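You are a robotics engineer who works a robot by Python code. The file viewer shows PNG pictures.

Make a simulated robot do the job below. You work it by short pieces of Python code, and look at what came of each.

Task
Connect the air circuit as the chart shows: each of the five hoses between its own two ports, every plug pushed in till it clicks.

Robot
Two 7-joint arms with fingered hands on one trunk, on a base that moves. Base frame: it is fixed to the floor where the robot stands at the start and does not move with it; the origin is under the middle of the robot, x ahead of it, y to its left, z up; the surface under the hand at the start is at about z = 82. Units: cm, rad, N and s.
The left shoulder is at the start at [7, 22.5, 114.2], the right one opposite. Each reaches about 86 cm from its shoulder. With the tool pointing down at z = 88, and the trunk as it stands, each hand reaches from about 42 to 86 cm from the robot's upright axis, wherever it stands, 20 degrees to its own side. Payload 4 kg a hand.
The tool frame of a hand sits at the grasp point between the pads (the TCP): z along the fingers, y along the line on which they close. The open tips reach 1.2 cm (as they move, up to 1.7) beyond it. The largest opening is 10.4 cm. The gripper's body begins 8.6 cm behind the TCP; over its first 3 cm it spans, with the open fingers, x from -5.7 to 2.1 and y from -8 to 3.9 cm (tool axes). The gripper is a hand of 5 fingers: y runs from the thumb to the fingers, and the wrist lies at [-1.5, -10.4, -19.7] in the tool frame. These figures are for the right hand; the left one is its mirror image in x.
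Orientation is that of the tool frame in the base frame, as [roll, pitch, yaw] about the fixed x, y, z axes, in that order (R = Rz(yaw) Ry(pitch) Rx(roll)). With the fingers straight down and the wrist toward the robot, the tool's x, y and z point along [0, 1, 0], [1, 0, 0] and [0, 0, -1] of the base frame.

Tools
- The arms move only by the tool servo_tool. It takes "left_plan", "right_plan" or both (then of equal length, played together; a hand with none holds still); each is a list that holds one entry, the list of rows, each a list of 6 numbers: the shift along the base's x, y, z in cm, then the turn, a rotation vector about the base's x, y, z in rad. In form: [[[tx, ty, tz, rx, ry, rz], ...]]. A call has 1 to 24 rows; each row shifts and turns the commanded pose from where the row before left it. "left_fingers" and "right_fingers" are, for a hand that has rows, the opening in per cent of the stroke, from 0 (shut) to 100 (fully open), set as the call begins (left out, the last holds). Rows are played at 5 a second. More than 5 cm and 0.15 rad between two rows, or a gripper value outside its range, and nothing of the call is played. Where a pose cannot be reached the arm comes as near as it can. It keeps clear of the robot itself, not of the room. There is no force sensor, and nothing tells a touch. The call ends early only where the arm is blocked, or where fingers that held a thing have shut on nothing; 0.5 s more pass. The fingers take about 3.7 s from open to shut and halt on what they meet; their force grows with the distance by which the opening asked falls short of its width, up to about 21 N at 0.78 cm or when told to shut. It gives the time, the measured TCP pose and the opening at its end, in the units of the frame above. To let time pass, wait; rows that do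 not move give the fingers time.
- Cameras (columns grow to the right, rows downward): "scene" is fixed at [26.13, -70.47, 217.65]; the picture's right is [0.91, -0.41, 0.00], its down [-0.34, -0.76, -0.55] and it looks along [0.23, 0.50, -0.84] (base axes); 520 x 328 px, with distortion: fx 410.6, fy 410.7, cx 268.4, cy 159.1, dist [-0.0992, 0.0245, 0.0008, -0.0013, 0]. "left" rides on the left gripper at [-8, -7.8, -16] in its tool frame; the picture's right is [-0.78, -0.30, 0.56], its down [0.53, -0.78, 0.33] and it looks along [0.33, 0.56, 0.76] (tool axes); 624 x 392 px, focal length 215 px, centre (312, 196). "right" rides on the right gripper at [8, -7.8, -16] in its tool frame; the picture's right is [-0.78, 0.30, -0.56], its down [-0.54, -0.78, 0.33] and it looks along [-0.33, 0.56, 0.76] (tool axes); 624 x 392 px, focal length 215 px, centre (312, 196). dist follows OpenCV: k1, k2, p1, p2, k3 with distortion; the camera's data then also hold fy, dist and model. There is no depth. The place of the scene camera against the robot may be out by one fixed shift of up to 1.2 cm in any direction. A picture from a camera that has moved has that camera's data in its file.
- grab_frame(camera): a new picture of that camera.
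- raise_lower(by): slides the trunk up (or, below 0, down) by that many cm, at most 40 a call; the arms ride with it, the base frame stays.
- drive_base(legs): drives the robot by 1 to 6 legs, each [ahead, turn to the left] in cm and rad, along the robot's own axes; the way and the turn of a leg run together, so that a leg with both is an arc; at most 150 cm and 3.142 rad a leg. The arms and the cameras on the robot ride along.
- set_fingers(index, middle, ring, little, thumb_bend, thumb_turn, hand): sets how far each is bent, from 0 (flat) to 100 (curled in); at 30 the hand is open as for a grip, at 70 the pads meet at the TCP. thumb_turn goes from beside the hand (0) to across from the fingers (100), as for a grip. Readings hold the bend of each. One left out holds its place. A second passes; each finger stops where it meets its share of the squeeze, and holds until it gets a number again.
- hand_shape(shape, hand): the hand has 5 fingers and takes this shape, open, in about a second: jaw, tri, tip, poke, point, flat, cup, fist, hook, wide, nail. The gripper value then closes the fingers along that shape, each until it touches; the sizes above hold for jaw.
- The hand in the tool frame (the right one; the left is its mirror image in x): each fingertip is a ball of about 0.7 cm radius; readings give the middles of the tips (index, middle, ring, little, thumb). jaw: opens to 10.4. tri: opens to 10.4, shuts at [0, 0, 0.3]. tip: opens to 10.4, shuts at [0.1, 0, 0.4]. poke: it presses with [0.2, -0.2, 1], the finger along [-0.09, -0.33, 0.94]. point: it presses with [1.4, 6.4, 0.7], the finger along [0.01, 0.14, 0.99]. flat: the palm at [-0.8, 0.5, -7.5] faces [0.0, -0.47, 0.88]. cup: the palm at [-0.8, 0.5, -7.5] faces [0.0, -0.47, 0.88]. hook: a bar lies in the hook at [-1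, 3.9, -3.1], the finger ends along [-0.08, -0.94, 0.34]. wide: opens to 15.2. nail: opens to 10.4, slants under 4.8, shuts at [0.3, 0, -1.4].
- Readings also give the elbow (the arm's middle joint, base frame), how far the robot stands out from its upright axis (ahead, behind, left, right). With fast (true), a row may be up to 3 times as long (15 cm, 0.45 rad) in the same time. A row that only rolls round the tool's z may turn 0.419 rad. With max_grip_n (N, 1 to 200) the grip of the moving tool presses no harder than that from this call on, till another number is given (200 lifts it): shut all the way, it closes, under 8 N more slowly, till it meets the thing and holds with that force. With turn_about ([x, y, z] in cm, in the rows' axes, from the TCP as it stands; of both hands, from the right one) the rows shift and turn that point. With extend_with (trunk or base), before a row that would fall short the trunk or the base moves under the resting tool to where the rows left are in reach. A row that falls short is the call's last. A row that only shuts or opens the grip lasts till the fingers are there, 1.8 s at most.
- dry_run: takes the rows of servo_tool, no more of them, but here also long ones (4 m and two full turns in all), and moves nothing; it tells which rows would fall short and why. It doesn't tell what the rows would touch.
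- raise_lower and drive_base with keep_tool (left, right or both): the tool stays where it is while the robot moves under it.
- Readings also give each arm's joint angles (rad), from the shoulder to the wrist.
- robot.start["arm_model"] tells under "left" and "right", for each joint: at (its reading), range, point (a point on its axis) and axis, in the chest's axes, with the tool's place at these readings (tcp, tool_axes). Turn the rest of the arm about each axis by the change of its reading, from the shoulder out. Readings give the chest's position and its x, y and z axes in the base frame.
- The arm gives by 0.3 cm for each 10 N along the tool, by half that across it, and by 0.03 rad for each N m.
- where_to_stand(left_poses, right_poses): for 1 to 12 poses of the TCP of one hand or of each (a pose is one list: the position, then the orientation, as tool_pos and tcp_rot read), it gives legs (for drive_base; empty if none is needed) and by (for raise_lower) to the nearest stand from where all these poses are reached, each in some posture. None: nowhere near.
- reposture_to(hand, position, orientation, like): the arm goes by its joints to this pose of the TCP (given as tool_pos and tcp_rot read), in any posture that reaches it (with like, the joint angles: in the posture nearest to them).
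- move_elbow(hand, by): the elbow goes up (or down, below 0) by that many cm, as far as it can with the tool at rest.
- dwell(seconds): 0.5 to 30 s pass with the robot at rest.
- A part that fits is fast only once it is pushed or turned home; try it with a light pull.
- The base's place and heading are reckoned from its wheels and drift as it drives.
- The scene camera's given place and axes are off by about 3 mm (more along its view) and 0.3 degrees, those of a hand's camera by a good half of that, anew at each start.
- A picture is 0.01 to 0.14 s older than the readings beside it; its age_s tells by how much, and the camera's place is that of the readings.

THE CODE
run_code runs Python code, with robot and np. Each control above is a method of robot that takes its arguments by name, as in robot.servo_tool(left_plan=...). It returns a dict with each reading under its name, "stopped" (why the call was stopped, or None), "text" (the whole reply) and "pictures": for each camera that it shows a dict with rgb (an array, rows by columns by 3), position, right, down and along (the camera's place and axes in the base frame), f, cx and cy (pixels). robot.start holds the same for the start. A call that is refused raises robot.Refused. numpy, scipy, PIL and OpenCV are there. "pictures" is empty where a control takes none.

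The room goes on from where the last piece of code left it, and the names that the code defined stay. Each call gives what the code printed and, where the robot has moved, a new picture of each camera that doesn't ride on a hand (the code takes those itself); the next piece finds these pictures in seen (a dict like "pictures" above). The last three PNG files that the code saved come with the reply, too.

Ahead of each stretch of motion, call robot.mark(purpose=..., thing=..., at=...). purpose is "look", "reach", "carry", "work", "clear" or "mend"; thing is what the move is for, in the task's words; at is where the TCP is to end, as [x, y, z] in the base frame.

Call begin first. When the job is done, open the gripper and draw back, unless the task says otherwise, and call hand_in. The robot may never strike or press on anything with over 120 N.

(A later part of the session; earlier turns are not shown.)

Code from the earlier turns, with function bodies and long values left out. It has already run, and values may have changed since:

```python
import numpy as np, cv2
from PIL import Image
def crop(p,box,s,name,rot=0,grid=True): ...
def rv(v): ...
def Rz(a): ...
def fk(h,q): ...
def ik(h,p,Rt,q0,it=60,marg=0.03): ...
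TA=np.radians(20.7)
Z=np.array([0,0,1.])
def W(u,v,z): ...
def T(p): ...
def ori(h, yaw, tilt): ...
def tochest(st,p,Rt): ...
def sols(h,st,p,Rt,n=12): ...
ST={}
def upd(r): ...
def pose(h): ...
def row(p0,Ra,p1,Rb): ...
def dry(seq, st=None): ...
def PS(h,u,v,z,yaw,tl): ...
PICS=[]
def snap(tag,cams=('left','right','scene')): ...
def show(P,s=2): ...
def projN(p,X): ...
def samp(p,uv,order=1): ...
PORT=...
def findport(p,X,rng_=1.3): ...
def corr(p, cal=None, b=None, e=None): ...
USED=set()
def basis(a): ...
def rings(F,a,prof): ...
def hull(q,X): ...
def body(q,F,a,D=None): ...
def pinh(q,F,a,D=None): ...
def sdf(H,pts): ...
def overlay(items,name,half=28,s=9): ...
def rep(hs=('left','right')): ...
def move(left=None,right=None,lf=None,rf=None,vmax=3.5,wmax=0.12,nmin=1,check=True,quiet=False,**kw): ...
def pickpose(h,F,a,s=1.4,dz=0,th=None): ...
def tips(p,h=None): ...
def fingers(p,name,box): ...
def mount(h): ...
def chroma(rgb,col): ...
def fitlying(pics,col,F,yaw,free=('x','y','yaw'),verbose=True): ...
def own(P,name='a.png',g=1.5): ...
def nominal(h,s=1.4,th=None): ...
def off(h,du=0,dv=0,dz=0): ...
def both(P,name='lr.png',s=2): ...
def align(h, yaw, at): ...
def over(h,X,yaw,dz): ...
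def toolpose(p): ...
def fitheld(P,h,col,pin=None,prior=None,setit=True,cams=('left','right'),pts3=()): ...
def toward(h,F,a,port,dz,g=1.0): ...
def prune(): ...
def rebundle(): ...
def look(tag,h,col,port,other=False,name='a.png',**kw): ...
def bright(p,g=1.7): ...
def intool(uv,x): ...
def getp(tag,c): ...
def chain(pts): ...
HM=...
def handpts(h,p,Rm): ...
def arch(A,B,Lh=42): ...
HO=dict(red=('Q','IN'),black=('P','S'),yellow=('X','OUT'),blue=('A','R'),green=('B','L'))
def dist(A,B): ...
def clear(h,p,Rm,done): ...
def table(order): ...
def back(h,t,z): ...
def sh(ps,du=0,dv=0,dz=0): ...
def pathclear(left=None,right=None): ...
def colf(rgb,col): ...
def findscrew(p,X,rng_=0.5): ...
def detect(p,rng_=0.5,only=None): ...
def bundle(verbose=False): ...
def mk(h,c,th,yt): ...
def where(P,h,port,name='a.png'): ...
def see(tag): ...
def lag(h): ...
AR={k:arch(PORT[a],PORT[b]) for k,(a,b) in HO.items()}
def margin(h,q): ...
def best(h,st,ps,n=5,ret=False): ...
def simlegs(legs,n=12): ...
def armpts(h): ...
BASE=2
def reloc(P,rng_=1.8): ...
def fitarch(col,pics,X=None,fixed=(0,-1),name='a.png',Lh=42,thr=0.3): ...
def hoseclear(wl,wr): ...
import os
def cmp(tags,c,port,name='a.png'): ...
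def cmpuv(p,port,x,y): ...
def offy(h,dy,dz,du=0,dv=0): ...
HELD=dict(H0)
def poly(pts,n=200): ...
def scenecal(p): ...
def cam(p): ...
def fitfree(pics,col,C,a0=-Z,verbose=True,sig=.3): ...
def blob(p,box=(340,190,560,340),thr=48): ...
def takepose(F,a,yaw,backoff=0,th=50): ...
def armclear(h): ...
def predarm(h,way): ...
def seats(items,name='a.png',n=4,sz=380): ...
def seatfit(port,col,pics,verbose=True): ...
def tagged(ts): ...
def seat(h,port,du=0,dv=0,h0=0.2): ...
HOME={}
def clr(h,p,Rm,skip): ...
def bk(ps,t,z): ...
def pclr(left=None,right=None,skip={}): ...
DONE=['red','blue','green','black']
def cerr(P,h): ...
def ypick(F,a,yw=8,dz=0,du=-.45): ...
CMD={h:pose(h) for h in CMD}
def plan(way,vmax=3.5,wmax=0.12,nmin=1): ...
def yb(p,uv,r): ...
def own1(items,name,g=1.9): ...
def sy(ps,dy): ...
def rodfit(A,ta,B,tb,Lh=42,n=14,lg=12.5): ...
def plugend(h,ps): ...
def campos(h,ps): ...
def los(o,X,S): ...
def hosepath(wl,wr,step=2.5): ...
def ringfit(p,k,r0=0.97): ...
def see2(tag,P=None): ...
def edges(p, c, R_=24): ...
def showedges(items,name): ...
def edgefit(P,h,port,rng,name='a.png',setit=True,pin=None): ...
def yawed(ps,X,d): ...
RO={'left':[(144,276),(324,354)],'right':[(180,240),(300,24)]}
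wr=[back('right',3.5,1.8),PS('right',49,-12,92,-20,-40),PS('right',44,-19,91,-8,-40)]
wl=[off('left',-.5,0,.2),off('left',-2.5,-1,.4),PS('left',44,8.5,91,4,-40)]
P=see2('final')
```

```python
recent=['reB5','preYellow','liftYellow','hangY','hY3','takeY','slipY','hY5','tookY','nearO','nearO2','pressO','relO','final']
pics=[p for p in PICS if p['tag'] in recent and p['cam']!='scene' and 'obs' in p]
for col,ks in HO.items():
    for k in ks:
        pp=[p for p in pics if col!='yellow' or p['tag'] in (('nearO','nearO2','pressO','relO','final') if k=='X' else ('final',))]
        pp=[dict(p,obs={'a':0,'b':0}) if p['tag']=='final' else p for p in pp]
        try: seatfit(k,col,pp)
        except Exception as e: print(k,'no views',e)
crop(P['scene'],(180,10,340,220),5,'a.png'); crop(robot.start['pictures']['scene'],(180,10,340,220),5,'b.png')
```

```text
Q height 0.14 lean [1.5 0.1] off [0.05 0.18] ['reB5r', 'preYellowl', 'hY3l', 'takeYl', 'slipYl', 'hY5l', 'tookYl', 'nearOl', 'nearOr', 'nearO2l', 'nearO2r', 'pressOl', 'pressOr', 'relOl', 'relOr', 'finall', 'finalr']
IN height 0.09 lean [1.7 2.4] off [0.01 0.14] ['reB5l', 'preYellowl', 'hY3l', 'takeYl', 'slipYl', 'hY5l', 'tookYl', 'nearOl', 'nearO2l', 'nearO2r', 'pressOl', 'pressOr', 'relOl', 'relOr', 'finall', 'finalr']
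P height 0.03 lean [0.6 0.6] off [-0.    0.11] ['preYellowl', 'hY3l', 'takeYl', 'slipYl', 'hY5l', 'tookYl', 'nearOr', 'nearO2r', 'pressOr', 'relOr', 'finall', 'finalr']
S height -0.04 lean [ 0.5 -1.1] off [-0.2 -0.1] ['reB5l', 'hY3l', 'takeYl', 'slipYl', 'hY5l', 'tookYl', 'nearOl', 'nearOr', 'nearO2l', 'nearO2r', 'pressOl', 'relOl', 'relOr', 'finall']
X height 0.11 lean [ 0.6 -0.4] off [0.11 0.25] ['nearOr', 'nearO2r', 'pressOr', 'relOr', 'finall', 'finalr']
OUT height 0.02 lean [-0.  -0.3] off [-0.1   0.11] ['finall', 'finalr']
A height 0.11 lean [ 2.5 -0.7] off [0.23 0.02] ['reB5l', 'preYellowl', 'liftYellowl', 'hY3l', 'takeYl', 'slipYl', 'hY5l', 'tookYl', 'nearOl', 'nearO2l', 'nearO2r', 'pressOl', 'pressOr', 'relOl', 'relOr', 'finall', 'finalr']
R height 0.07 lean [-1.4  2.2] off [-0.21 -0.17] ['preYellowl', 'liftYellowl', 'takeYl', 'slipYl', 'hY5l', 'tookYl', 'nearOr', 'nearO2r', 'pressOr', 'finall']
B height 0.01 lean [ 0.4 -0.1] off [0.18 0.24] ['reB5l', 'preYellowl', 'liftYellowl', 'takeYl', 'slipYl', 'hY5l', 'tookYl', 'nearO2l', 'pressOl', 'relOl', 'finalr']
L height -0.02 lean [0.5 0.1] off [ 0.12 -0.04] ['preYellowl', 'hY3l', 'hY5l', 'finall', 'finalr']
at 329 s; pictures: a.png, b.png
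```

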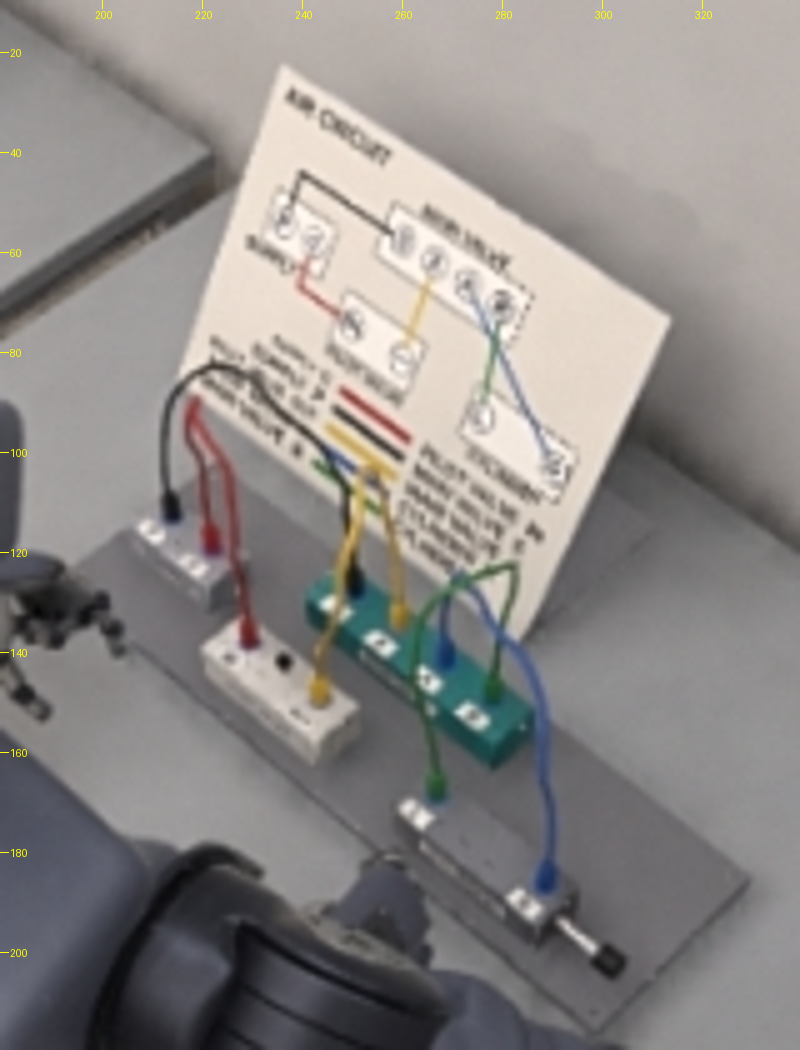

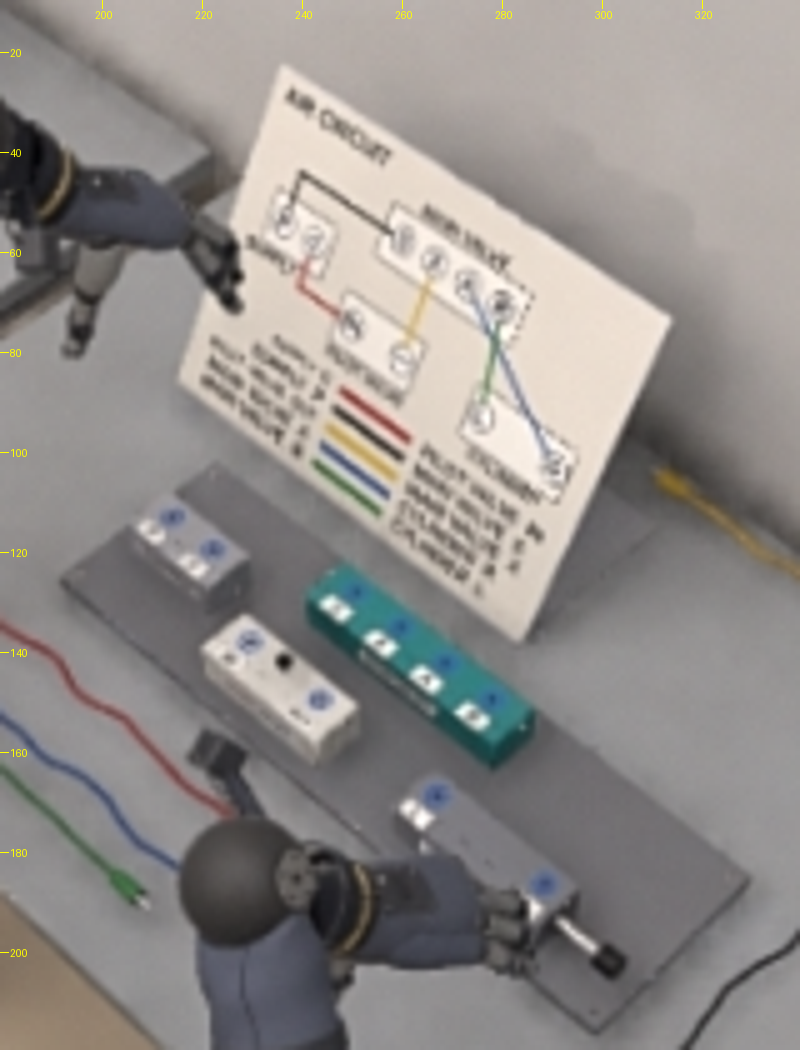

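```python
for k,h,t1,t2 in (('Q','left','inQ4','pullQ'),('IN','right','inIN2','pullIN'),('A','left','pressA','pullA'),('R','right','pressR','pullR'),('B','right','pressB2','pullB3'),('L','left','pressL','pullL'),('S','right','pressS','pullS'),('P','left','pressP','pullP'),('P','left','push2P','pullP'),('X','left','pressX','pullX'),('OUT','right','pressO','pullO')):
    p1,p2=getp(t1,h),getp(t2,h)
    d=[toolpose(p)[0] for p in (p1,p2)]; tz=[np.mean([(toolpose(p)[0]+toolpose(p)[1]@np.array(p['st'][h+'_fingertips'][i]))[2] for i in (0,4)]) for p in (p1,p2)]
    print(k,'tcp rise read',round(p2['st'][h+'_tool_pos'][2]-p1['st'][h+'_tool_pos'][2],2),'seen',T(d[1]-d[0]).round(2),'tips rise',round(tz[1]-tz[0],2))
old=[p for p in PICS if p['tag'] in ('hangRest','preTake','take','took','carryBlack','overRed','nearS','nearP','reB','reB1','hoverBlack','liftBlack') and p['cam']!='scene' and 'obs' in p and p['base']==BASE]
for k,col in (('Q','red'),('IN','red'),('A','blue'),('R','blue'),('B','green'),('L','green')):
    try: seatfit(k,col,[p for p in old if not(k=='IN' and p['tag'].startswith('reB'))])
    except Exception as e: print(k,e)
```

```text
Q tcp rise read 0.49 seen [-0.08 -0.1   0.41] tips rise 0.28
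IN tcp rise read 0.47 seen [0.12 0.14 0.55] tips rise 0.34
A tcp rise read 0.57 seen [ 0.06 -0.11  0.57] tips rise 0.41
R tcp rise read 0.55 seen [-0.18  0.11  0.5 ] tips rise 0.31
B tcp rise read 0.43 seen [-0.02 -0.04  0.37] tips rise 0.32
L tcp rise read 0.44 seen [ 0.07 -0.01  0.42] tips rise 0.35
S tcp rise read 0.39 seen [0.21 0.16 0.5 ] tips rise 0.35
P tcp rise read 0.31 seen [-0.05 -0.05  0.18] tips rise 0.06
P tcp rise read 0.25 seen [-0.05 -0.01  0.2 ] tips rise 0.16
X tcp rise read 0.28 seen [0.04 0.03 0.24] tips rise 0.15
OUT tcp rise read 0.26 seen [ 0.06 -0.04  0.26] tips rise 0.2
Q height 0.11 lean [ 1.4 -0. ] off [0.08 0.21] ['hoverBlackl', 'liftBlackl', 'hangRestl', 'preTakel', 'carryBlackl', 'carryBlackr', 'reB1r']
IN height 0.36 lean [ 0.1 -0.5] off [-0.04  0.  ] ['hangRestl', 'preTakel', 'carryBlackl', 'overRedl', 'nearSl', 'nearPl']
A height 0.1 lean [ 2.8 -0.4] off [0.27 0.  ] ['reBl', 'hoverBlackl', 'liftBlackl', 'hangRestl', 'preTakel', 'nearPl', 'reBl']
R height 0.09 lean [-0.8  1.9] off [-0.15 -0.21] ['hoverBlackl', 'liftBlackl', 'hangRestl', 'preTakel', 'carryBlackr', 'reBl']
B height 0.26 lean [0.3 0.7] off [0.2 0. ] ['hoverBlackl', 'liftBlackl', 'hangRestl', 'preTakel', 'carryBlackl', 'nearPl', 'reBl']
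L height 0.16 lean [ 0.8 -0.8] off [0.22 0.  ] ['hoverBlackl', 'liftBlackl', 'hangRestl', 'preTakel', 'overRedl', 'nearSl']
at 329 s; pictures: none, as the robot has not moved
```

```python
pf=[P['left'],P['right'],P['scene'],getp('relO','right'),getp('relO','left')]
for c in ('yellow','green','blue','red'): AR[c]=fitarch(c,[P['scene'],getp('relO','right')]+pf[:2]+([getp('liftYellow','left'),getp('hangY','right')] if c in('green','blue') else []),name='a.png' if c=='yellow' else 'b.png')
print(np.array([T(x) for x in AR['yellow'][::4]]).round(1).tolist(), np.array([T(x) for x in AR['green'][::4]]).round(1).tolist())
def grip(h,port,yaw,tilt,roll=0,hgt=1.6,fw=0.0):
    Rm=ori(h,yaw,tilt); f=Rm[:,2].copy(); f[2]=0; f/=np.linalg.norm(f); Rm=rv(f*np.radians(roll))@Rm
    c=np.array([-.03,-.05,.29]) if h=='left' else np.array([.11,.03,.26])
    return (PORT[port]+hgt*Z+fw*f-Rm@c,Rm)
for h,port,yaws in (('left','Q',range(-20,91,10)),('right','R',range(-50,61,10)),('left','A',range(40,125,5)),('right','A',list(range(-90,-19,5))+list(range(30,115,5)))):
    o_=[]
    for y in yaws:
        for tl in (-25,-32,-40,-48,-55,-62):
            c=clr(h,*sh(grip(h,port,y,tl),0,0,-.3),port); o_.append((float(min(c)),y,tl,tuple(float(x) for x in c)))
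    o_.sort(reverse=True); print(h,port)
    for x in o_[:8]+[x for x in o_ if x[2]==-40][:3]: print('   ',x,[best(h,(10.95,-22.15,15.3,z),grip(h,port,x[1],x[2])) for z in (132,118,110)])
```

```text
[[66.4, -3.5, 90.3], [66.5, -2.8, 96.3], [66.5, -1.5, 102.1], [64.5, -2.8, 107.4], [60.4, -5.6, 107.2], [57.8, -6.5, 102.0], [57.2, -5.3, 96.2], [57.1, -4.2, 90.3]] [[66.5, -13.5, 90.1], [66.8, -13.8, 96.0], [67.2, -14.6, 101.7], [64.5, -15.7, 106.9], [59.5, -15.0, 107.0], [56.4, -15.5, 102.1], [57.0, -16.4, 96.3], [57.2, -16.7, 90.3]]
left Q
    (1.2, 90, -62, (1.2, 1.8, 8.1)) [0.35, 0.2, 0.2]
    (1.1, 90, -55, (1.1, 1.7, 8.2)) [0.6, 0.35, 0.2]
    (0.9, 80, -62, (0.9, 1.5, 8.9)) [0.6, 0.35, 0.2]
    (0.8, 90, -48, (1.1, 0.8, 8.4)) [0.6, 0.2, 0.2]
    (0.8, 80, -48, (0.8, 1.3, 9.1)) [0.6, 0.35, 0.2]
    (0.8, 80, -55, (0.8, 1.4, 9.0)) [0.6, 0.35, 0.2]
    (0.6, 70, -48, (0.7, 0.6, 9.7)) [0.6, 0.35, 0.2]
    (0.6, 70, -55, (0.6, 0.8, 9.7)) [0.6, 0.35, 0.2]
    (0.4, 70, -40, (0.8, 0.4, 9.7)) [0.6, 0.35, 0.35]
    (0.1, 60, -40, (0.7, 0.1, 10.2)) [0.6, 0.35, 0.35]
    (0.0, 80, -40, (0.8, 0.0, 9.2)) [0.6, 0.35, 0.35]
right R
    (0.4, 60, -25, (7.8, 1.8, 0.4)) [0.6, 0.35, 0.35]
    (0.4, 60, -32, (7.9, 2.4, 0.4)) [0.6, 0.6, 0.35]
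    (0.4, 60, -40, (8.0, 2.8, 0.4)) [0.6, 0.6, 0.6]
    (0.4, 60, -48, (8.0, 3.2, 0.4)) [0.6, 0.6, 0.6]
    (0.4, 60, -55, (8.0, 3.5, 0.4)) [0.6, 0.6, 0.6]
    (0.4, 60, -62, (8.0, 3.6, 0.4)) [0.6, 0.6, 0.6]
    (0.4, 50, -25, (8.2, 1.9, 0.4)) [0.6, 0.35, 0.35]
    (0.4, 50, -32, (8.2, 2.4, 0.4)) [0.6, 0.35, 0.35]
    (0.4, 60, -40, (8.0, 2.8, 0.4)) [0.6, 0.6, 0.6]
    (0.4, 50, -40, (8.2, 2.8, 0.4)) [0.6, 0.6, 0.35]
    (0.4, 40, -40, (8.5, 2.8, 0.4)) [0.6, 0.35, 0.35]
left A
    (-0.5, 95, -62, (0.3, -0.5, 0.3)) [0.1, 0.03, -1]
    (-0.5, 90, -55, (0.2, -0.5, 0.3)) [0.2, 0.03, -1]
    (-0.5, 90, -62, (-0.5, -0.2, 0.3)) [0.2, 0.1, -1]
    (-0.8, 40, -62, (-0.6, -0.8, -0.5)) [0.6, 0.6, 0.35]
    (-1.0, 90, -48, (0.7, -1.0, 0.3)) [0.35, 0.03, -1]
    (-1.0, 85, -55, (-0.6, -1.0, 0.3)) [0.35, 0.1, -1]
    (-1.0, 85, -62, (-1.0, -0.6, 0.3)) [0.2, 0.2, 0.03]
    (-1.0, 40, -48, (-0.2, -1.0, 0.3)) [0.6, 0.6, 0.35]
    (-1.1, 60, -40, (0.7, -1.1, 0.3)) [0.6, 0.35, 0.35]
    (-1.2, 80, -40, (0.8, -1.2, 0.3)) [0.35, 0.1, 0.1]
    (-1.2, 55, -40, (0.6, -1.2, 0.3)) [0.6, 0.35, 0.35]
right A
    (0.4, 110, -25, (1.0, 0.6, 0.4)) [-1, -1, 0.35]
    (0.4, 110, -32, (0.9, 0.6, 0.4)) [-1, -1, -1]
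    (0.4, 110, -40, (0.9, 0.7, 0.4)) [-1, -1, -1]
    (0.4, 105, -25, (1.0, 0.7, 0.4)) [-1, 0.35, 0.35]
    (0.4, 105, -32, (0.9, 0.8, 0.4)) [-1, -1, -1]
    (0.4, 105, -40, (0.9, 0.9, 0.4)) [-1, -1, -1]
    (0.4, 100, -25, (1.0, 0.7, 0.4)) [-1, 0.6, 0.35]
    (0.4, 100, -32, (1.0, 1.0, 0.4)) [-1, -1, 0.35]
    (0.4, 110, -40, (0.9, 0.7, 0.4)) [-1, -1, -1]
    (0.4, 105, -40, (0.9, 0.9, 0.4)) [-1, -1, -1]
    (0.4, 100, -40, (1.0, 1.2, 0.4)) [-1, -1, -1]
at 329 s; pictures: a.png, b.png
```

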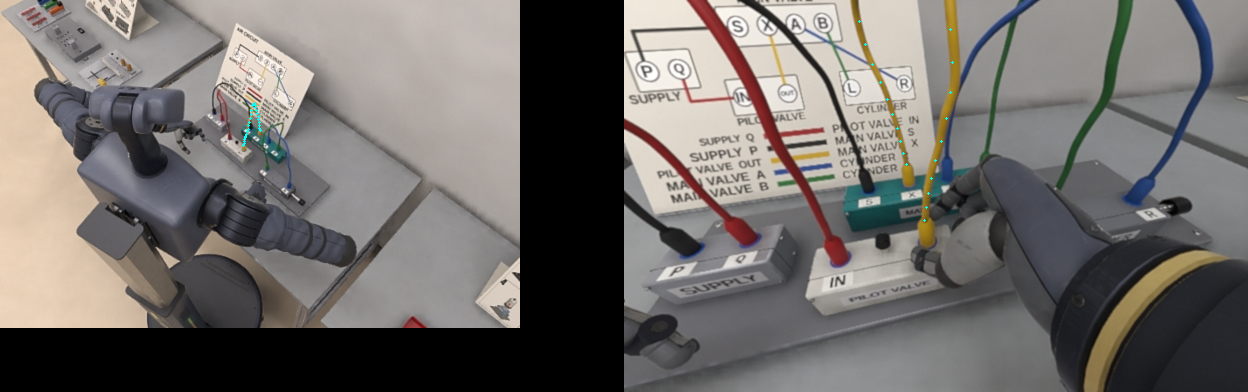

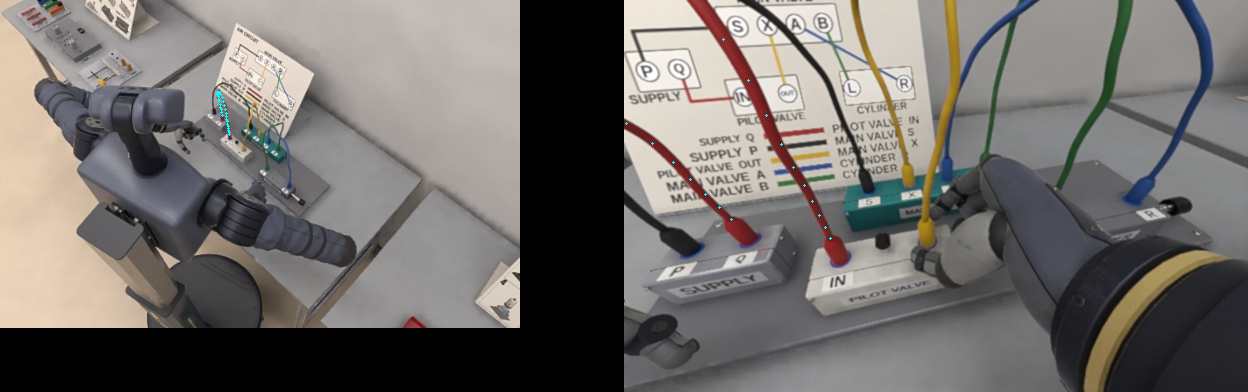

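```python
def clr(h,p,Rm,skip,detail=False):
    Hh=handpts(h,p,Rm); hard=[np.r_[W(57,-.2,z),.6] for z in (87.8,88.6)]+[np.r_[PORT[k]+z*Z,.73] for c in HO for k in HO[c] if k!=skip for z in (.7,1.5,2.3)]
    S={}
    for c in HO:
        s=np.c_[AR[c],np.full(len(AR[c]),.3)]
        if skip: s=s[np.linalg.norm(s[:,:3]-PORT[skip]-3*Z,axis=1)>2.5]
        D_=np.linalg.norm(Hh[:,None,:3]-s[None,:,:3],axis=2)-Hh[:,None,3]-.3; i,j=np.unravel_index(D_.argmin(),D_.shape); S[c]=(round(float(D_.min()),1),HM[i,:3].round().tolist(),round(float(s[j,2])))
    Tt=Hh[:,:3]@Rz(TA); dch=((74+(Tt[:,2]-82)*.59-Tt[:,0])*.861); dv=np.maximum(-9-Tt[:,1],0); dch=np.hypot(np.maximum(dch,0),dv)-Hh[:,3]
    if detail: return {c:v for c,v in S.items() if v[0]<1.5}
    return round(float(dist(Hh,np.array(hard))),1),min(v[0] for v in S.values()),round(float(dch.min()),1)
for h,port,yaws in (('left','Q',range(50,96,5)),('right','R',range(-30,31,10)),('left','A',range(40,115,5)),('right','A',range(-90,-19,5)),('right','A',range(60,105,5))):
    o_=[]
    for y in yaws:
        for tl in (-20,-25,-32,-40,-48,-55):
          for ro in (-12,-6,0,6,12):
            c=clr(h,*sh(grip(h,port,y,tl,ro),0,0,-.3),port); o_.append((round(min(c)-.012*abs(ro)-.008*abs(tl+40),2),y,tl,ro,c))
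    o_.sort(reverse=True); print(h,port)
    for x in o_[:7]: print('   ',x,[best(h,(10.95,-22.15,15.3,z),grip(h,port,*x[1:4])) for z in (132,122,114)],clr(h,*grip(h,port,*x[1:4]),port,True))
```

```text
left Q
    (1.24, 95, -55, 12, (1.5, 2.0, 13.4)) [0.35, 0.35, 0.1] {}
    (1.21, 95, -55, 6, (1.4, 1.6, 13.5)) [0.35, 0.35, 0.1] {}
    (1.18, 95, -55, 0, (1.3, 1.8, 13.6)) [0.35, 0.35, 0.1] {}
    (1.11, 95, -55, -6, (1.3, 1.9, 13.7)) [0.35, 0.35, 0.2] {}
    (1.04, 90, -55, 12, (1.3, 1.8, 13.5)) [0.35, 0.35, 0.2] {}
    (1.01, 90, -55, 6, (1.2, 1.7, 13.6)) [0.6, 0.35, 0.2] {}
    (0.99, 85, -48, 12, (1.2, 1.5, 13.7)) [0.6, 0.35, 0.2] {}
right R
    (3.38, 30, -55, 0, (8.8, 3.5, 23.2)) [0.6, 0.6, 0.35] {}
    (3.38, 20, -55, 0, (9.1, 3.5, 23.3)) [0.6, 0.35, 0.35] {}
    (3.38, 10, -55, 0, (9.4, 3.5, 23.5)) [0.6, 0.35, 0.2] {}
    (3.38, 0, -55, 0, (9.7, 3.5, 23.8)) [0.6, 0.2, 0.1] {}
    (3.38, -10, -55, 0, (9.4, 3.5, 24.0)) [0.35, 0.2, 0.03] {}
    (3.38, -20, -55, 0, (9.0, 3.5, 24.3)) [0.35, 0.1, -1] {}
    (3.38, -30, -55, 0, (8.7, 3.5, 24.6)) [0.35, 0.1, -1] {}
left A
    (-0.56, 85, -55, 12, (-0.2, -0.3, 9.1)) [0.2, 0.2, -1] {'yellow': (-0.3, [-3.0, 3.0, -8.0], 92), 'green': (0.3, [-2.0, -6.0, -14.0], 95)}
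    (-0.59, 85, -55, 6, (-0.4, -0.4, 9.0)) [0.35, 0.2, 0.03] {'yellow': (-0.5, [-3.0, 3.0, -8.0], 92), 'green': (0.3, [8.0, -8.0, -17.0], 104)}
    (-0.62, 90, -55, 0, (0.2, -0.5, 9.0)) [0.2, 0.2, -1] {'yellow': (-0.2, [-3.0, 3.0, -8.0], 92), 'green': (-0.5, [8.0, -8.0, -17.0], 105)}
    (-0.64, 85, -48, 6, (0.4, -0.5, 9.0)) [0.35, 0.2, -1] {'yellow': (-0.2, [-5.0, 2.0, -9.0], 92), 'blue': (0.4, [8.0, -8.0, -17.0], 106), 'green': (-0.4, [-2.0, -6.0, -14.0], 96)}
    (-0.69, 90, -55, 6, (0.4, -0.5, 9.1)) [0.2, 0.2, -1] {'yellow': (0.1, [-3.0, 3.0, -8.0], 92), 'green': (-0.5, [-2.0, -6.0, -14.0], 95)}
    (-0.71, 90, -48, -12, (-0.0, -0.5, 8.8)) [0.35, 0.2, 0.03] {'yellow': (-0.6, [-3.0, 3.0, -8.0], 92), 'green': (-0.3, [8.0, -8.0, -17.0], 107)}
    (-0.76, 75, -25, -12, (0.3, -0.5, 8.4)) [0.35, 0.35, 0.2] {'yellow': (-0.6, [-4.0, -2.0, -11.0], 98), 'blue': (1.3, [0.0, -3.0, -3.0], 93), 'green': (-0.2, [-2.0, -9.0, -18.0], 105)}
right A
    (0.58, -70, -55, 0, (0.7, 0.8, 8.5)) [0.2, 0.1, -1] {'yellow': (0.9, [0.0, -4.0, -12.0], 96), 'green': (0.7, [0.0, 3.0, -3.0], 92)}
    (0.41, -70, -55, -6, (0.9, 0.6, 8.6)) [0.2, 0.1, -1] {'yellow': (0.5, [0.0, -4.0, -12.0], 96), 'green': (0.9, [0.0, 3.0, -3.0], 92)}
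    (0.39, -60, -48, -12, (1.0, 0.6, 8.5)) [0.35, 0.1, -1] {'yellow': (0.8, [0.0, -4.0, -12.0], 96), 'green': (0.7, [0.0, 3.0, -3.0], 92)}
    (0.34, -75, -55, 12, (0.6, 0.6, 8.5)) [0.2, 0.1, -1] {'yellow': (0.7, [-2.0, -6.0, -14.0], 96), 'green': (0.9, [0.0, 3.0, -3.0], 90)}
    (0.31, -75, -55, 6, (0.8, 0.5, 8.6)) [0.1, 0.1, -1] {'yellow': (0.5, [0.0, -4.0, -12.0], 98), 'green': (1.0, [0.0, 3.0, -3.0], 92)}
    (0.29, -45, -32, -12, (1.2, 0.5, 8.1)) [0.35, 0.2, 0.1] {'yellow': (0.4, [0.0, -4.0, -12.0], 99), 'green': (0.7, [1.0, 3.0, -6.0], 94)}
    (0.26, -50, -40, -12, (1.1, 0.4, 8.2)) [0.35, 0.2, 0.03] {'yellow': (1.0, [0.0, -4.0, -12.0], 98), 'green': (0.4, [0.0, 3.0, -5.0], 93)}
right A
    (1.1, 95, -40, 0, (1.1, 1.5, 2.1)) [-1, -1, -1] {}
    (1.03, 100, -40, -6, (1.1, 1.5, 1.7)) [-1, -1, -1] {}
    (1.03, 90, -40, 6, (1.1, 1.4, 2.3)) [-1, -1, -1] {}
    (1.0, 100, -40, 0, (1.0, 1.2, 1.8)) [-1, -1, -1] {'yellow': (1.2, [0.0, 3.0, -3.0], 92)}
    (0.96, 100, -32, -6, (1.1, 1.3, 3.2)) [-1, -1, 0.35] {'yellow': (1.4, [0.0, 3.0, -3.0], 92)}
    (0.96, 100, -40, -12, (1.1, 1.6, 1.7)) [-1, -1, -1] {}
    (0.96, 90, -40, 12, (1.1, 1.5, 2.2)) [-1, -1, -1] {}
at 329 s; pictures: none, as the robot has not moved
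```

```python
gQ=grip('left','Q',84,-48,5,fw=.05); gR=grip('right','R',-15,-40,0)
wl=[PS('left',47,10,92,35,-43),bk(grip('left','Q',72,-47,3),9.5,2),bk(gQ,4,.8),bk(gQ,1.8,.25)]
wr=[PS('right',47,-25,92,-12,-40),PS('right',52,-31,92,-15,-40),bk(gR,3.8,1.6),bk(gR,1.8,.4)]
pclr(wl,wr,{'left':'Q','right':None}); print(dry({'left':wl+[gQ,sh(gQ,0,0,-1.3)],'right':wr+[gR,sh(gR,0,0,-1.3)]})[:200]); predarm('left',wl+[gQ]); predarm('right',wr+[gR])
for c in ((-70,-55,0),(-65,-51,-6),(-60,-48,-12),(-55,-44,-12),(-50,-40,-12)):
    gA=grip('right','A',*c); w2=wr+[gR,bk(gR,4,2),PS('right',49,-27,93,-30,-42),PS('right',48,-15,93,c[0]+5,c[1]),bk(gA,10,2),gA,sh(gA,0,0,-1.3)]
    print(c,clr('right',*sh(gA,0,0,-.3),'A'),dry({'right':w2})[:200]); predarm('right',w2)
```

```text
left hard [10.4, 10.1, 10.0, 9.8, 9.7, 9.6, 9.6, 9.6, 9.8, 10.2, 10.3, 9.5, 8.8, 8.2, 7.6, 7.2, 6.4, 4.8, 3.5, 2.4, 1.9] 
   soft [10.6, 10.4, 10.2, 10.1, 9.9, 9.9, 9.8, 9.8, 10.1, 10.5, 10.1, 9.8, 9.1, 8.5, 8.0, 7.6, 6.8, 5.3, 4.0, 3.0, 2.3]
right hard [10.1, 10.1, 10.0, 9.5, 9.0, 8.4, 7.8, 7.2, 6.7, 6.3, 5.9, 5.5, 5.2, 4.8, 4.5, 4.1, 3.6, 3.2, 3.0, 1.9, 1.2] 
   soft [9.9, 9.5, 9.1, 8.6, 8.1, 7.6, 7.0, 6.5, 6.2, 5.9, 5.6, 5.4, 5.1, 4.8, 4.4, 4.0, 3.5, 3.3, 3.4, 2.8, 2.6]
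hand-hand [25.6, 26.4, 27.2, 28.1, 29.1, 30.0, 31.0, 32.0, 33.3, 34.5, 35.4, 36.3, 37.1, 37.7, 38.0, 37.8, 37.0, 35.5, 33.1, 31.1, 30.1]
every row is in reach
left fingertips at the last pose, as now bent (base frame): [[51.7, 37.4, 87.7], [48.6, 32.0, 90.1], [47.1, 31.3, 89.4], [45.8, 30.9, 89.0], [53.6, 29.9, 87.1]]
right fingertips 
left arm clearance [25.  25.3 25.5 25.5 25.3 24.9 24.6 24.1 23.4 22.5 21.4 20.1 18.4 15.8 12.9 10.7  8.7  7.7] elbow [ 16.  16. 103.] q [ 0.22  0.46 -0.76  1.69 -0.57 -1.22  2.41]
right arm clearance [22.8 22.9 22.8 22.6 22.4 22.3 22.  21.4 20.1 18.6 17.3 15.6 14.8] elbow [ 43. -66. 118.] q [ 0.73  1.05 -1.71  2.1  -0.38 -0.96  2.67]
(-70, -55, 0) (0.7, 0.8, 8.5) every row is in reach
right fingertips at the last pose, as now bent (base frame): [[67.7, 12.7, 87.3], [61.4, 12.8, 89.5], [60.0, 12.0, 88.6], [59.0, 11.3, 88.1], [62.6, 18.5, 87.4]]
right arm clearance [22.8 22.9 22.8 22.6 22.4 22.3 22.  21.4 20.  18.5 17.2 15.2 15.4 17.7 18.6 19.2 20.2 21.7 22.9 23.6 23.5 22.9 22.  22.5 23.  23.2 22.1 20.4 18.4
 16.5 14.8 12.9 10.6  8.4  7.   6.5  6.4] elbow [ 38. -34. 103.] q [ 0.47 -0.08 -1.11  1.16 -0.7  -1.62  2.9 ]
(-65, -51, -6) (0.7, 0.6, 8.5) every row is in reach
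right fingertips at the last pose, as now bent (base frame): [[67.9, 12.9, 87.7], [61.6, 12.8, 89.8], [60.3, 11.8, 89.0], [59.4, 10.9, 88.5], [62.4, 18.2, 87.0]]
right arm clearance [22.8 22.9 22.8 22.6 22.4 22.3 22.  21.2 19.8 18.4 16.9 14.9 15.8 18.1 18.7 19.4 20.6 22.  23.1 23.6 23.2 22.3 21.4 22.2 22.3 21.5 20.  18.1 16.2
 14.5 12.6 10.6  8.6  7.   6.5  6.4] elbow [ 39. -35. 104.] q [ 0.51 -0.04 -1.19  1.18 -0.64 -1.65  2.79]
(-60, -48, -12) (1.0, 0.6, 8.5) every row is in reach
right fingertips at the last pose, as now bent (base frame): [[68.1, 13.2, 88.1], [61.7, 12.8, 89.9], [60.5, 11.6, 89.2], [59.7, 10.5, 88.8], [62.2, 17.9, 86.6]]
right arm clearance [22.8 22.9 22.8 22.6 22.4 22.3 22.  21.2 19.8 18.4 16.9 14.9 15.8 18.1 18.7 19.4 20.6 22.  23.1 23.5 23.1 22.2 21.1 20.9 21.2 20.5 19.2 17.8 15.9
 14.3 12.4 10.4  8.6  7.3  6.7  6.7] elbow [ 40. -35. 104.] q [ 0.55 -0.01 -1.28  1.19 -0.6  -1.66  2.72]
(-55, -44, -12) (1.1, 0.5, 8.4) every row is in reach
right fingertips at the last pose, as now bent (base frame): [[68.3, 13.5, 88.1], [62.0, 12.7, 90.2], [60.9, 11.3, 89.6], [60.1, 10.2, 89.3], [62.0, 17.6, 86.6]]
right arm clearance [22.8 22.9 22.8 22.6 22.4 22.3 22.1 21.4 20.1 18.7 17.4 15.5 15.1 17.3 18.6 19.  20.  21.3 22.6 23.3 23.3 22.6 21.6 20.4 19.7 19.9 19.  17.7 16.4
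 14.8 13.2 11.3  9.3  7.6  6.5  6.3  6.3] elbow [ 42. -36. 105.] q [ 0.6   0.04 -1.34  1.26 -0.49 -1.66  2.65]
(-50, -40, -12) (1.1, 0.4, 8.2) every row is in reach
right fingertips at the last pose, as now bent (base frame): [[68.5, 13.7, 88.1], [62.3, 12.6, 90.5], [61.3, 11.2, 90.0], [60.6, 10.0, 89.8], [61.8, 17.4, 86.6]]
right arm clearance [22.8 22.9 22.8 22.6 22.4 22.3 22.  21.4 20.1 18.7 17.4 15.5 15.1 17.3 18.6 19.  20.  21.4 22.7 23.3 23.2 22.4 21.3 20.1 19.  18.5 17.7 16.5 15.2
 13.9 12.4 10.4  8.4  6.7  5.6  5.3  5.5] elbow [ 44. -38. 106.] q [ 0.66  0.09 -1.41  1.32 -0.38 -1.65  2.6 ]
at 329 s; pictures: scene
```

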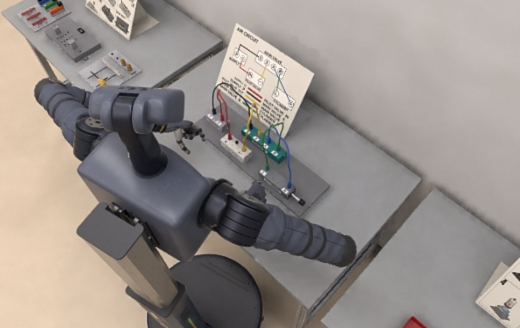

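```python
robot.mark(purpose="mend",thing="red plug in Q and blue plug in R, slightly proud after the test pull",at=gQ[0].round(1).tolist())
move(left=wl[:-1]+[gQ],right=wr[:-1]+[gR],lf=27,rf=29,vmax=2.4)
def setheld(h,g,port): HELD[h]=(g[1].T@(PORT[port]+.1*Z-g[0]),g[1].T@-Z)
setheld('left',gQ,'Q'); setheld('right',gR,'R')
def see3(tag):
    P=snap(tag)
    for c in ('left','right'):
        detect(P[c])
        for k in USED:
            f=ringfit(P[c],k)
            if f: P[c]['obs'][k]=f[0]
    rebundle(); print('kept',[list(P[c]['obs']) for c in ('left','right')]); return P
P=see3('reQ1'); where(P,'left','Q','a.png'); where(P,'right','R','b.png'); own(P,'c.png',g=1.8)
```

```text
rows 16 t 332.3 chest z 132.0
left T [60.81 12.82 89.22] err [-0.06 -0.13  0.2 ] rot err [ 1.  0. -2.] w 2.76 tips [0.0, 2.03, 0.38] [0.02, -2.2, 0.33] q [0.26, 0.49, -0.83, 1.7, -0.54, -1.25, 2.45] elb [ 17.  17. 103.]
right T [ 57.44 -28.02  89.1 ] err [ 0.06 -0.1   0.13] rot err [-9. -1. -1.] w 3.08 tips [-0.05, 2.2, 0.4] [-0.01, -2.3, 0.31] q [0.72, 1.05, -1.7, 2.11, -0.37, -0.97, 2.65] elb [ 43. -66. 118.]
kept [['S'], ['B', 'L', 'A']]
tip-port [-0.11 -0.08 -0.81] lean [-0.   0.1]
tip-port [ 0.12 -0.06 -0.94] lean [ 0.1 -0.5]
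at 332 s; pictures: scene, a.png, b.png, c.png
```

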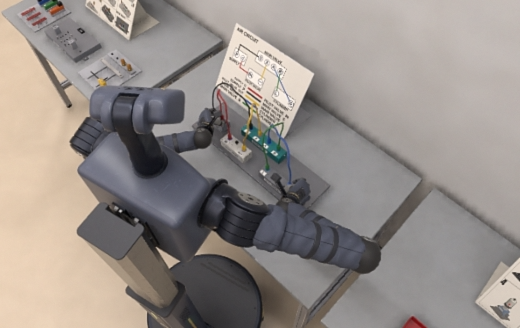

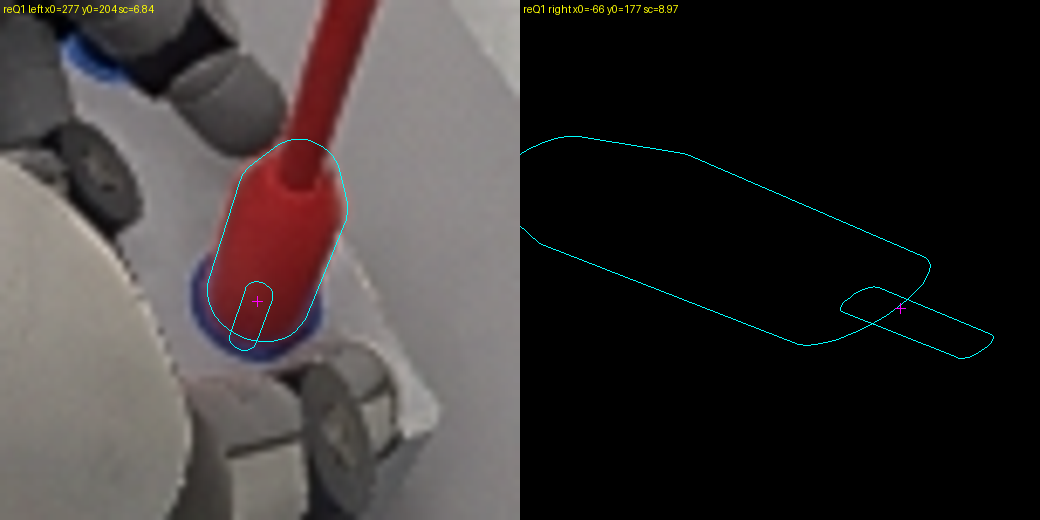

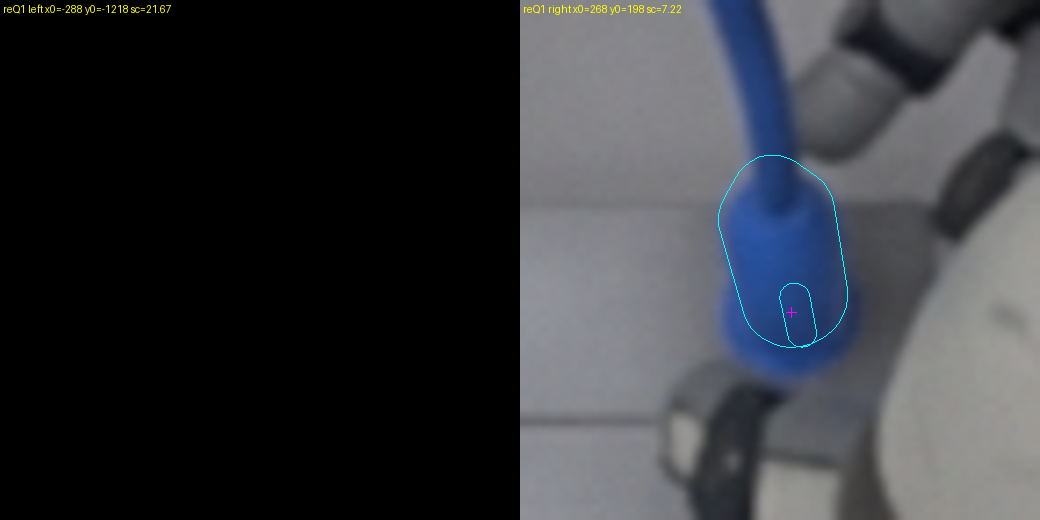

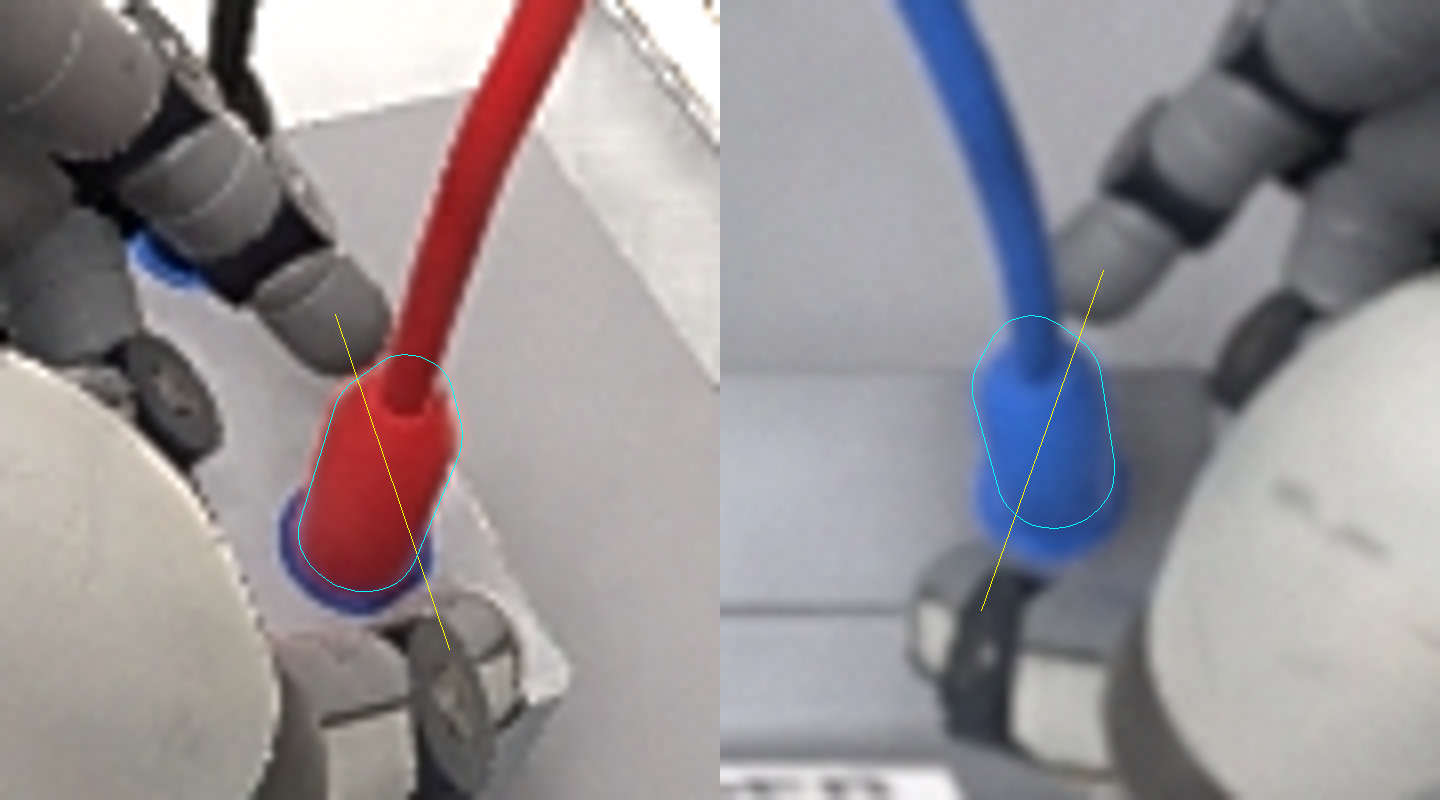

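```python
move(left=off('left',.08,.05,-.2),right=off('right',-.12,.02,-.12),lf=0,rf=0,nmin=4)
P=see3('reQ2'); where(P,'left','Q','a.png'); where(P,'right','R','b.png'); own(P,'c.png',g=1.8)
if all(0.5<ST[h+'_gripper_width']<1.2 and np.linalg.norm((pose(h)[0]-CMD[h][0])[:2])<.3 for h in CMD):
    robot.mark(purpose="mend",thing="press red plug in Q and blue plug in R home",at=off('left',0,0,-1.25)[0].round(1).tolist())
    move(left=offy('left',-.17,-1.25),right=offy('right',-.17,-1.25),vmax=.35)
    P=see3('reQ3'); where(P,'left','Q','a.png'); where(P,'right','R','b.png'); print(lag('left'),lag('right'))
    cmp(['reQ1','reQ2','reQ3'],None,'Q','a.png'); cmp(['reQ1','reQ2','reQ3'],None,'R','b.png')
    A_,B_=Image.open('a.png').copy(),Image.open('b.png').copy(); A_.paste(B_.crop((0,400,1200,800)),(0,400)); A_.save('a.png'); os.remove('b.png')
```

```text
rows 4 t 334.4 chest z 132.01
left T [60.93 12.75 88.96] err [-0.02 -0.26  0.14] rot err [ 2. -2.  0.] w 0.97 tips [-0.12, 1.14, 0.41] [-0.09, -1.1, 0.19] q [0.26, 0.49, -0.83, 1.7, -0.55, -1.25, 2.46] elb [ 17.  17. 103.]
right T [ 57.37 -27.96  88.94] err [ 0.11 -0.06  0.09] rot err [-9. -3. -0.] w 1.08 tips [0.18, 1.24, 0.36] [0.1, -1.1, 0.17] q [0.71, 1.05, -1.7, 2.11, -0.38, -0.97, 2.65] elb [ 42. -66. 118.]
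kept [['S'], ['L', 'A']]
tip-port [-0.04 -0.01 -1.02] lean [-0.  0.]
tip-port [ 0.1   0.06 -1.18] lean [ 0.2 -0.4]
rows 5 t 335.8 chest z 132.1
left T [60.82 12.85 88.64] err [-0.11  0.01  1.07] rot err [  9. -16.  -0.] w 0.98 tips [-0.12, 1.14, 0.41] [-0.28, -0.99, 0.21] q [0.25, 0.48, -0.83, 1.67, -0.57, -1.23, 2.48] elb [ 17.  17. 103.]
right T [ 57.37 -27.82  88.65] err [0.27 0.04 1.05] rot err [  0. -19.  -0.] w 1.16 tips [0.17, 1.33, 0.37] [0.19, -1.05, 0.24] q [0.7, 1.04, -1.69, 2.09, -0.4, -0.96, 2.67] elb [ 42. -66. 118.]
kept [['S'], ['B', 'L', 'A']]
tip-port [-0.03 -0.03 -1.37] lean [0.7 0.4]
tip-port [ 0.04  0.12 -1.4 ] lean [ 1.1 -0.1]
1.0661772785381487 1.0493055086557774
at 336 s; pictures: scene, c.png, a.png
```

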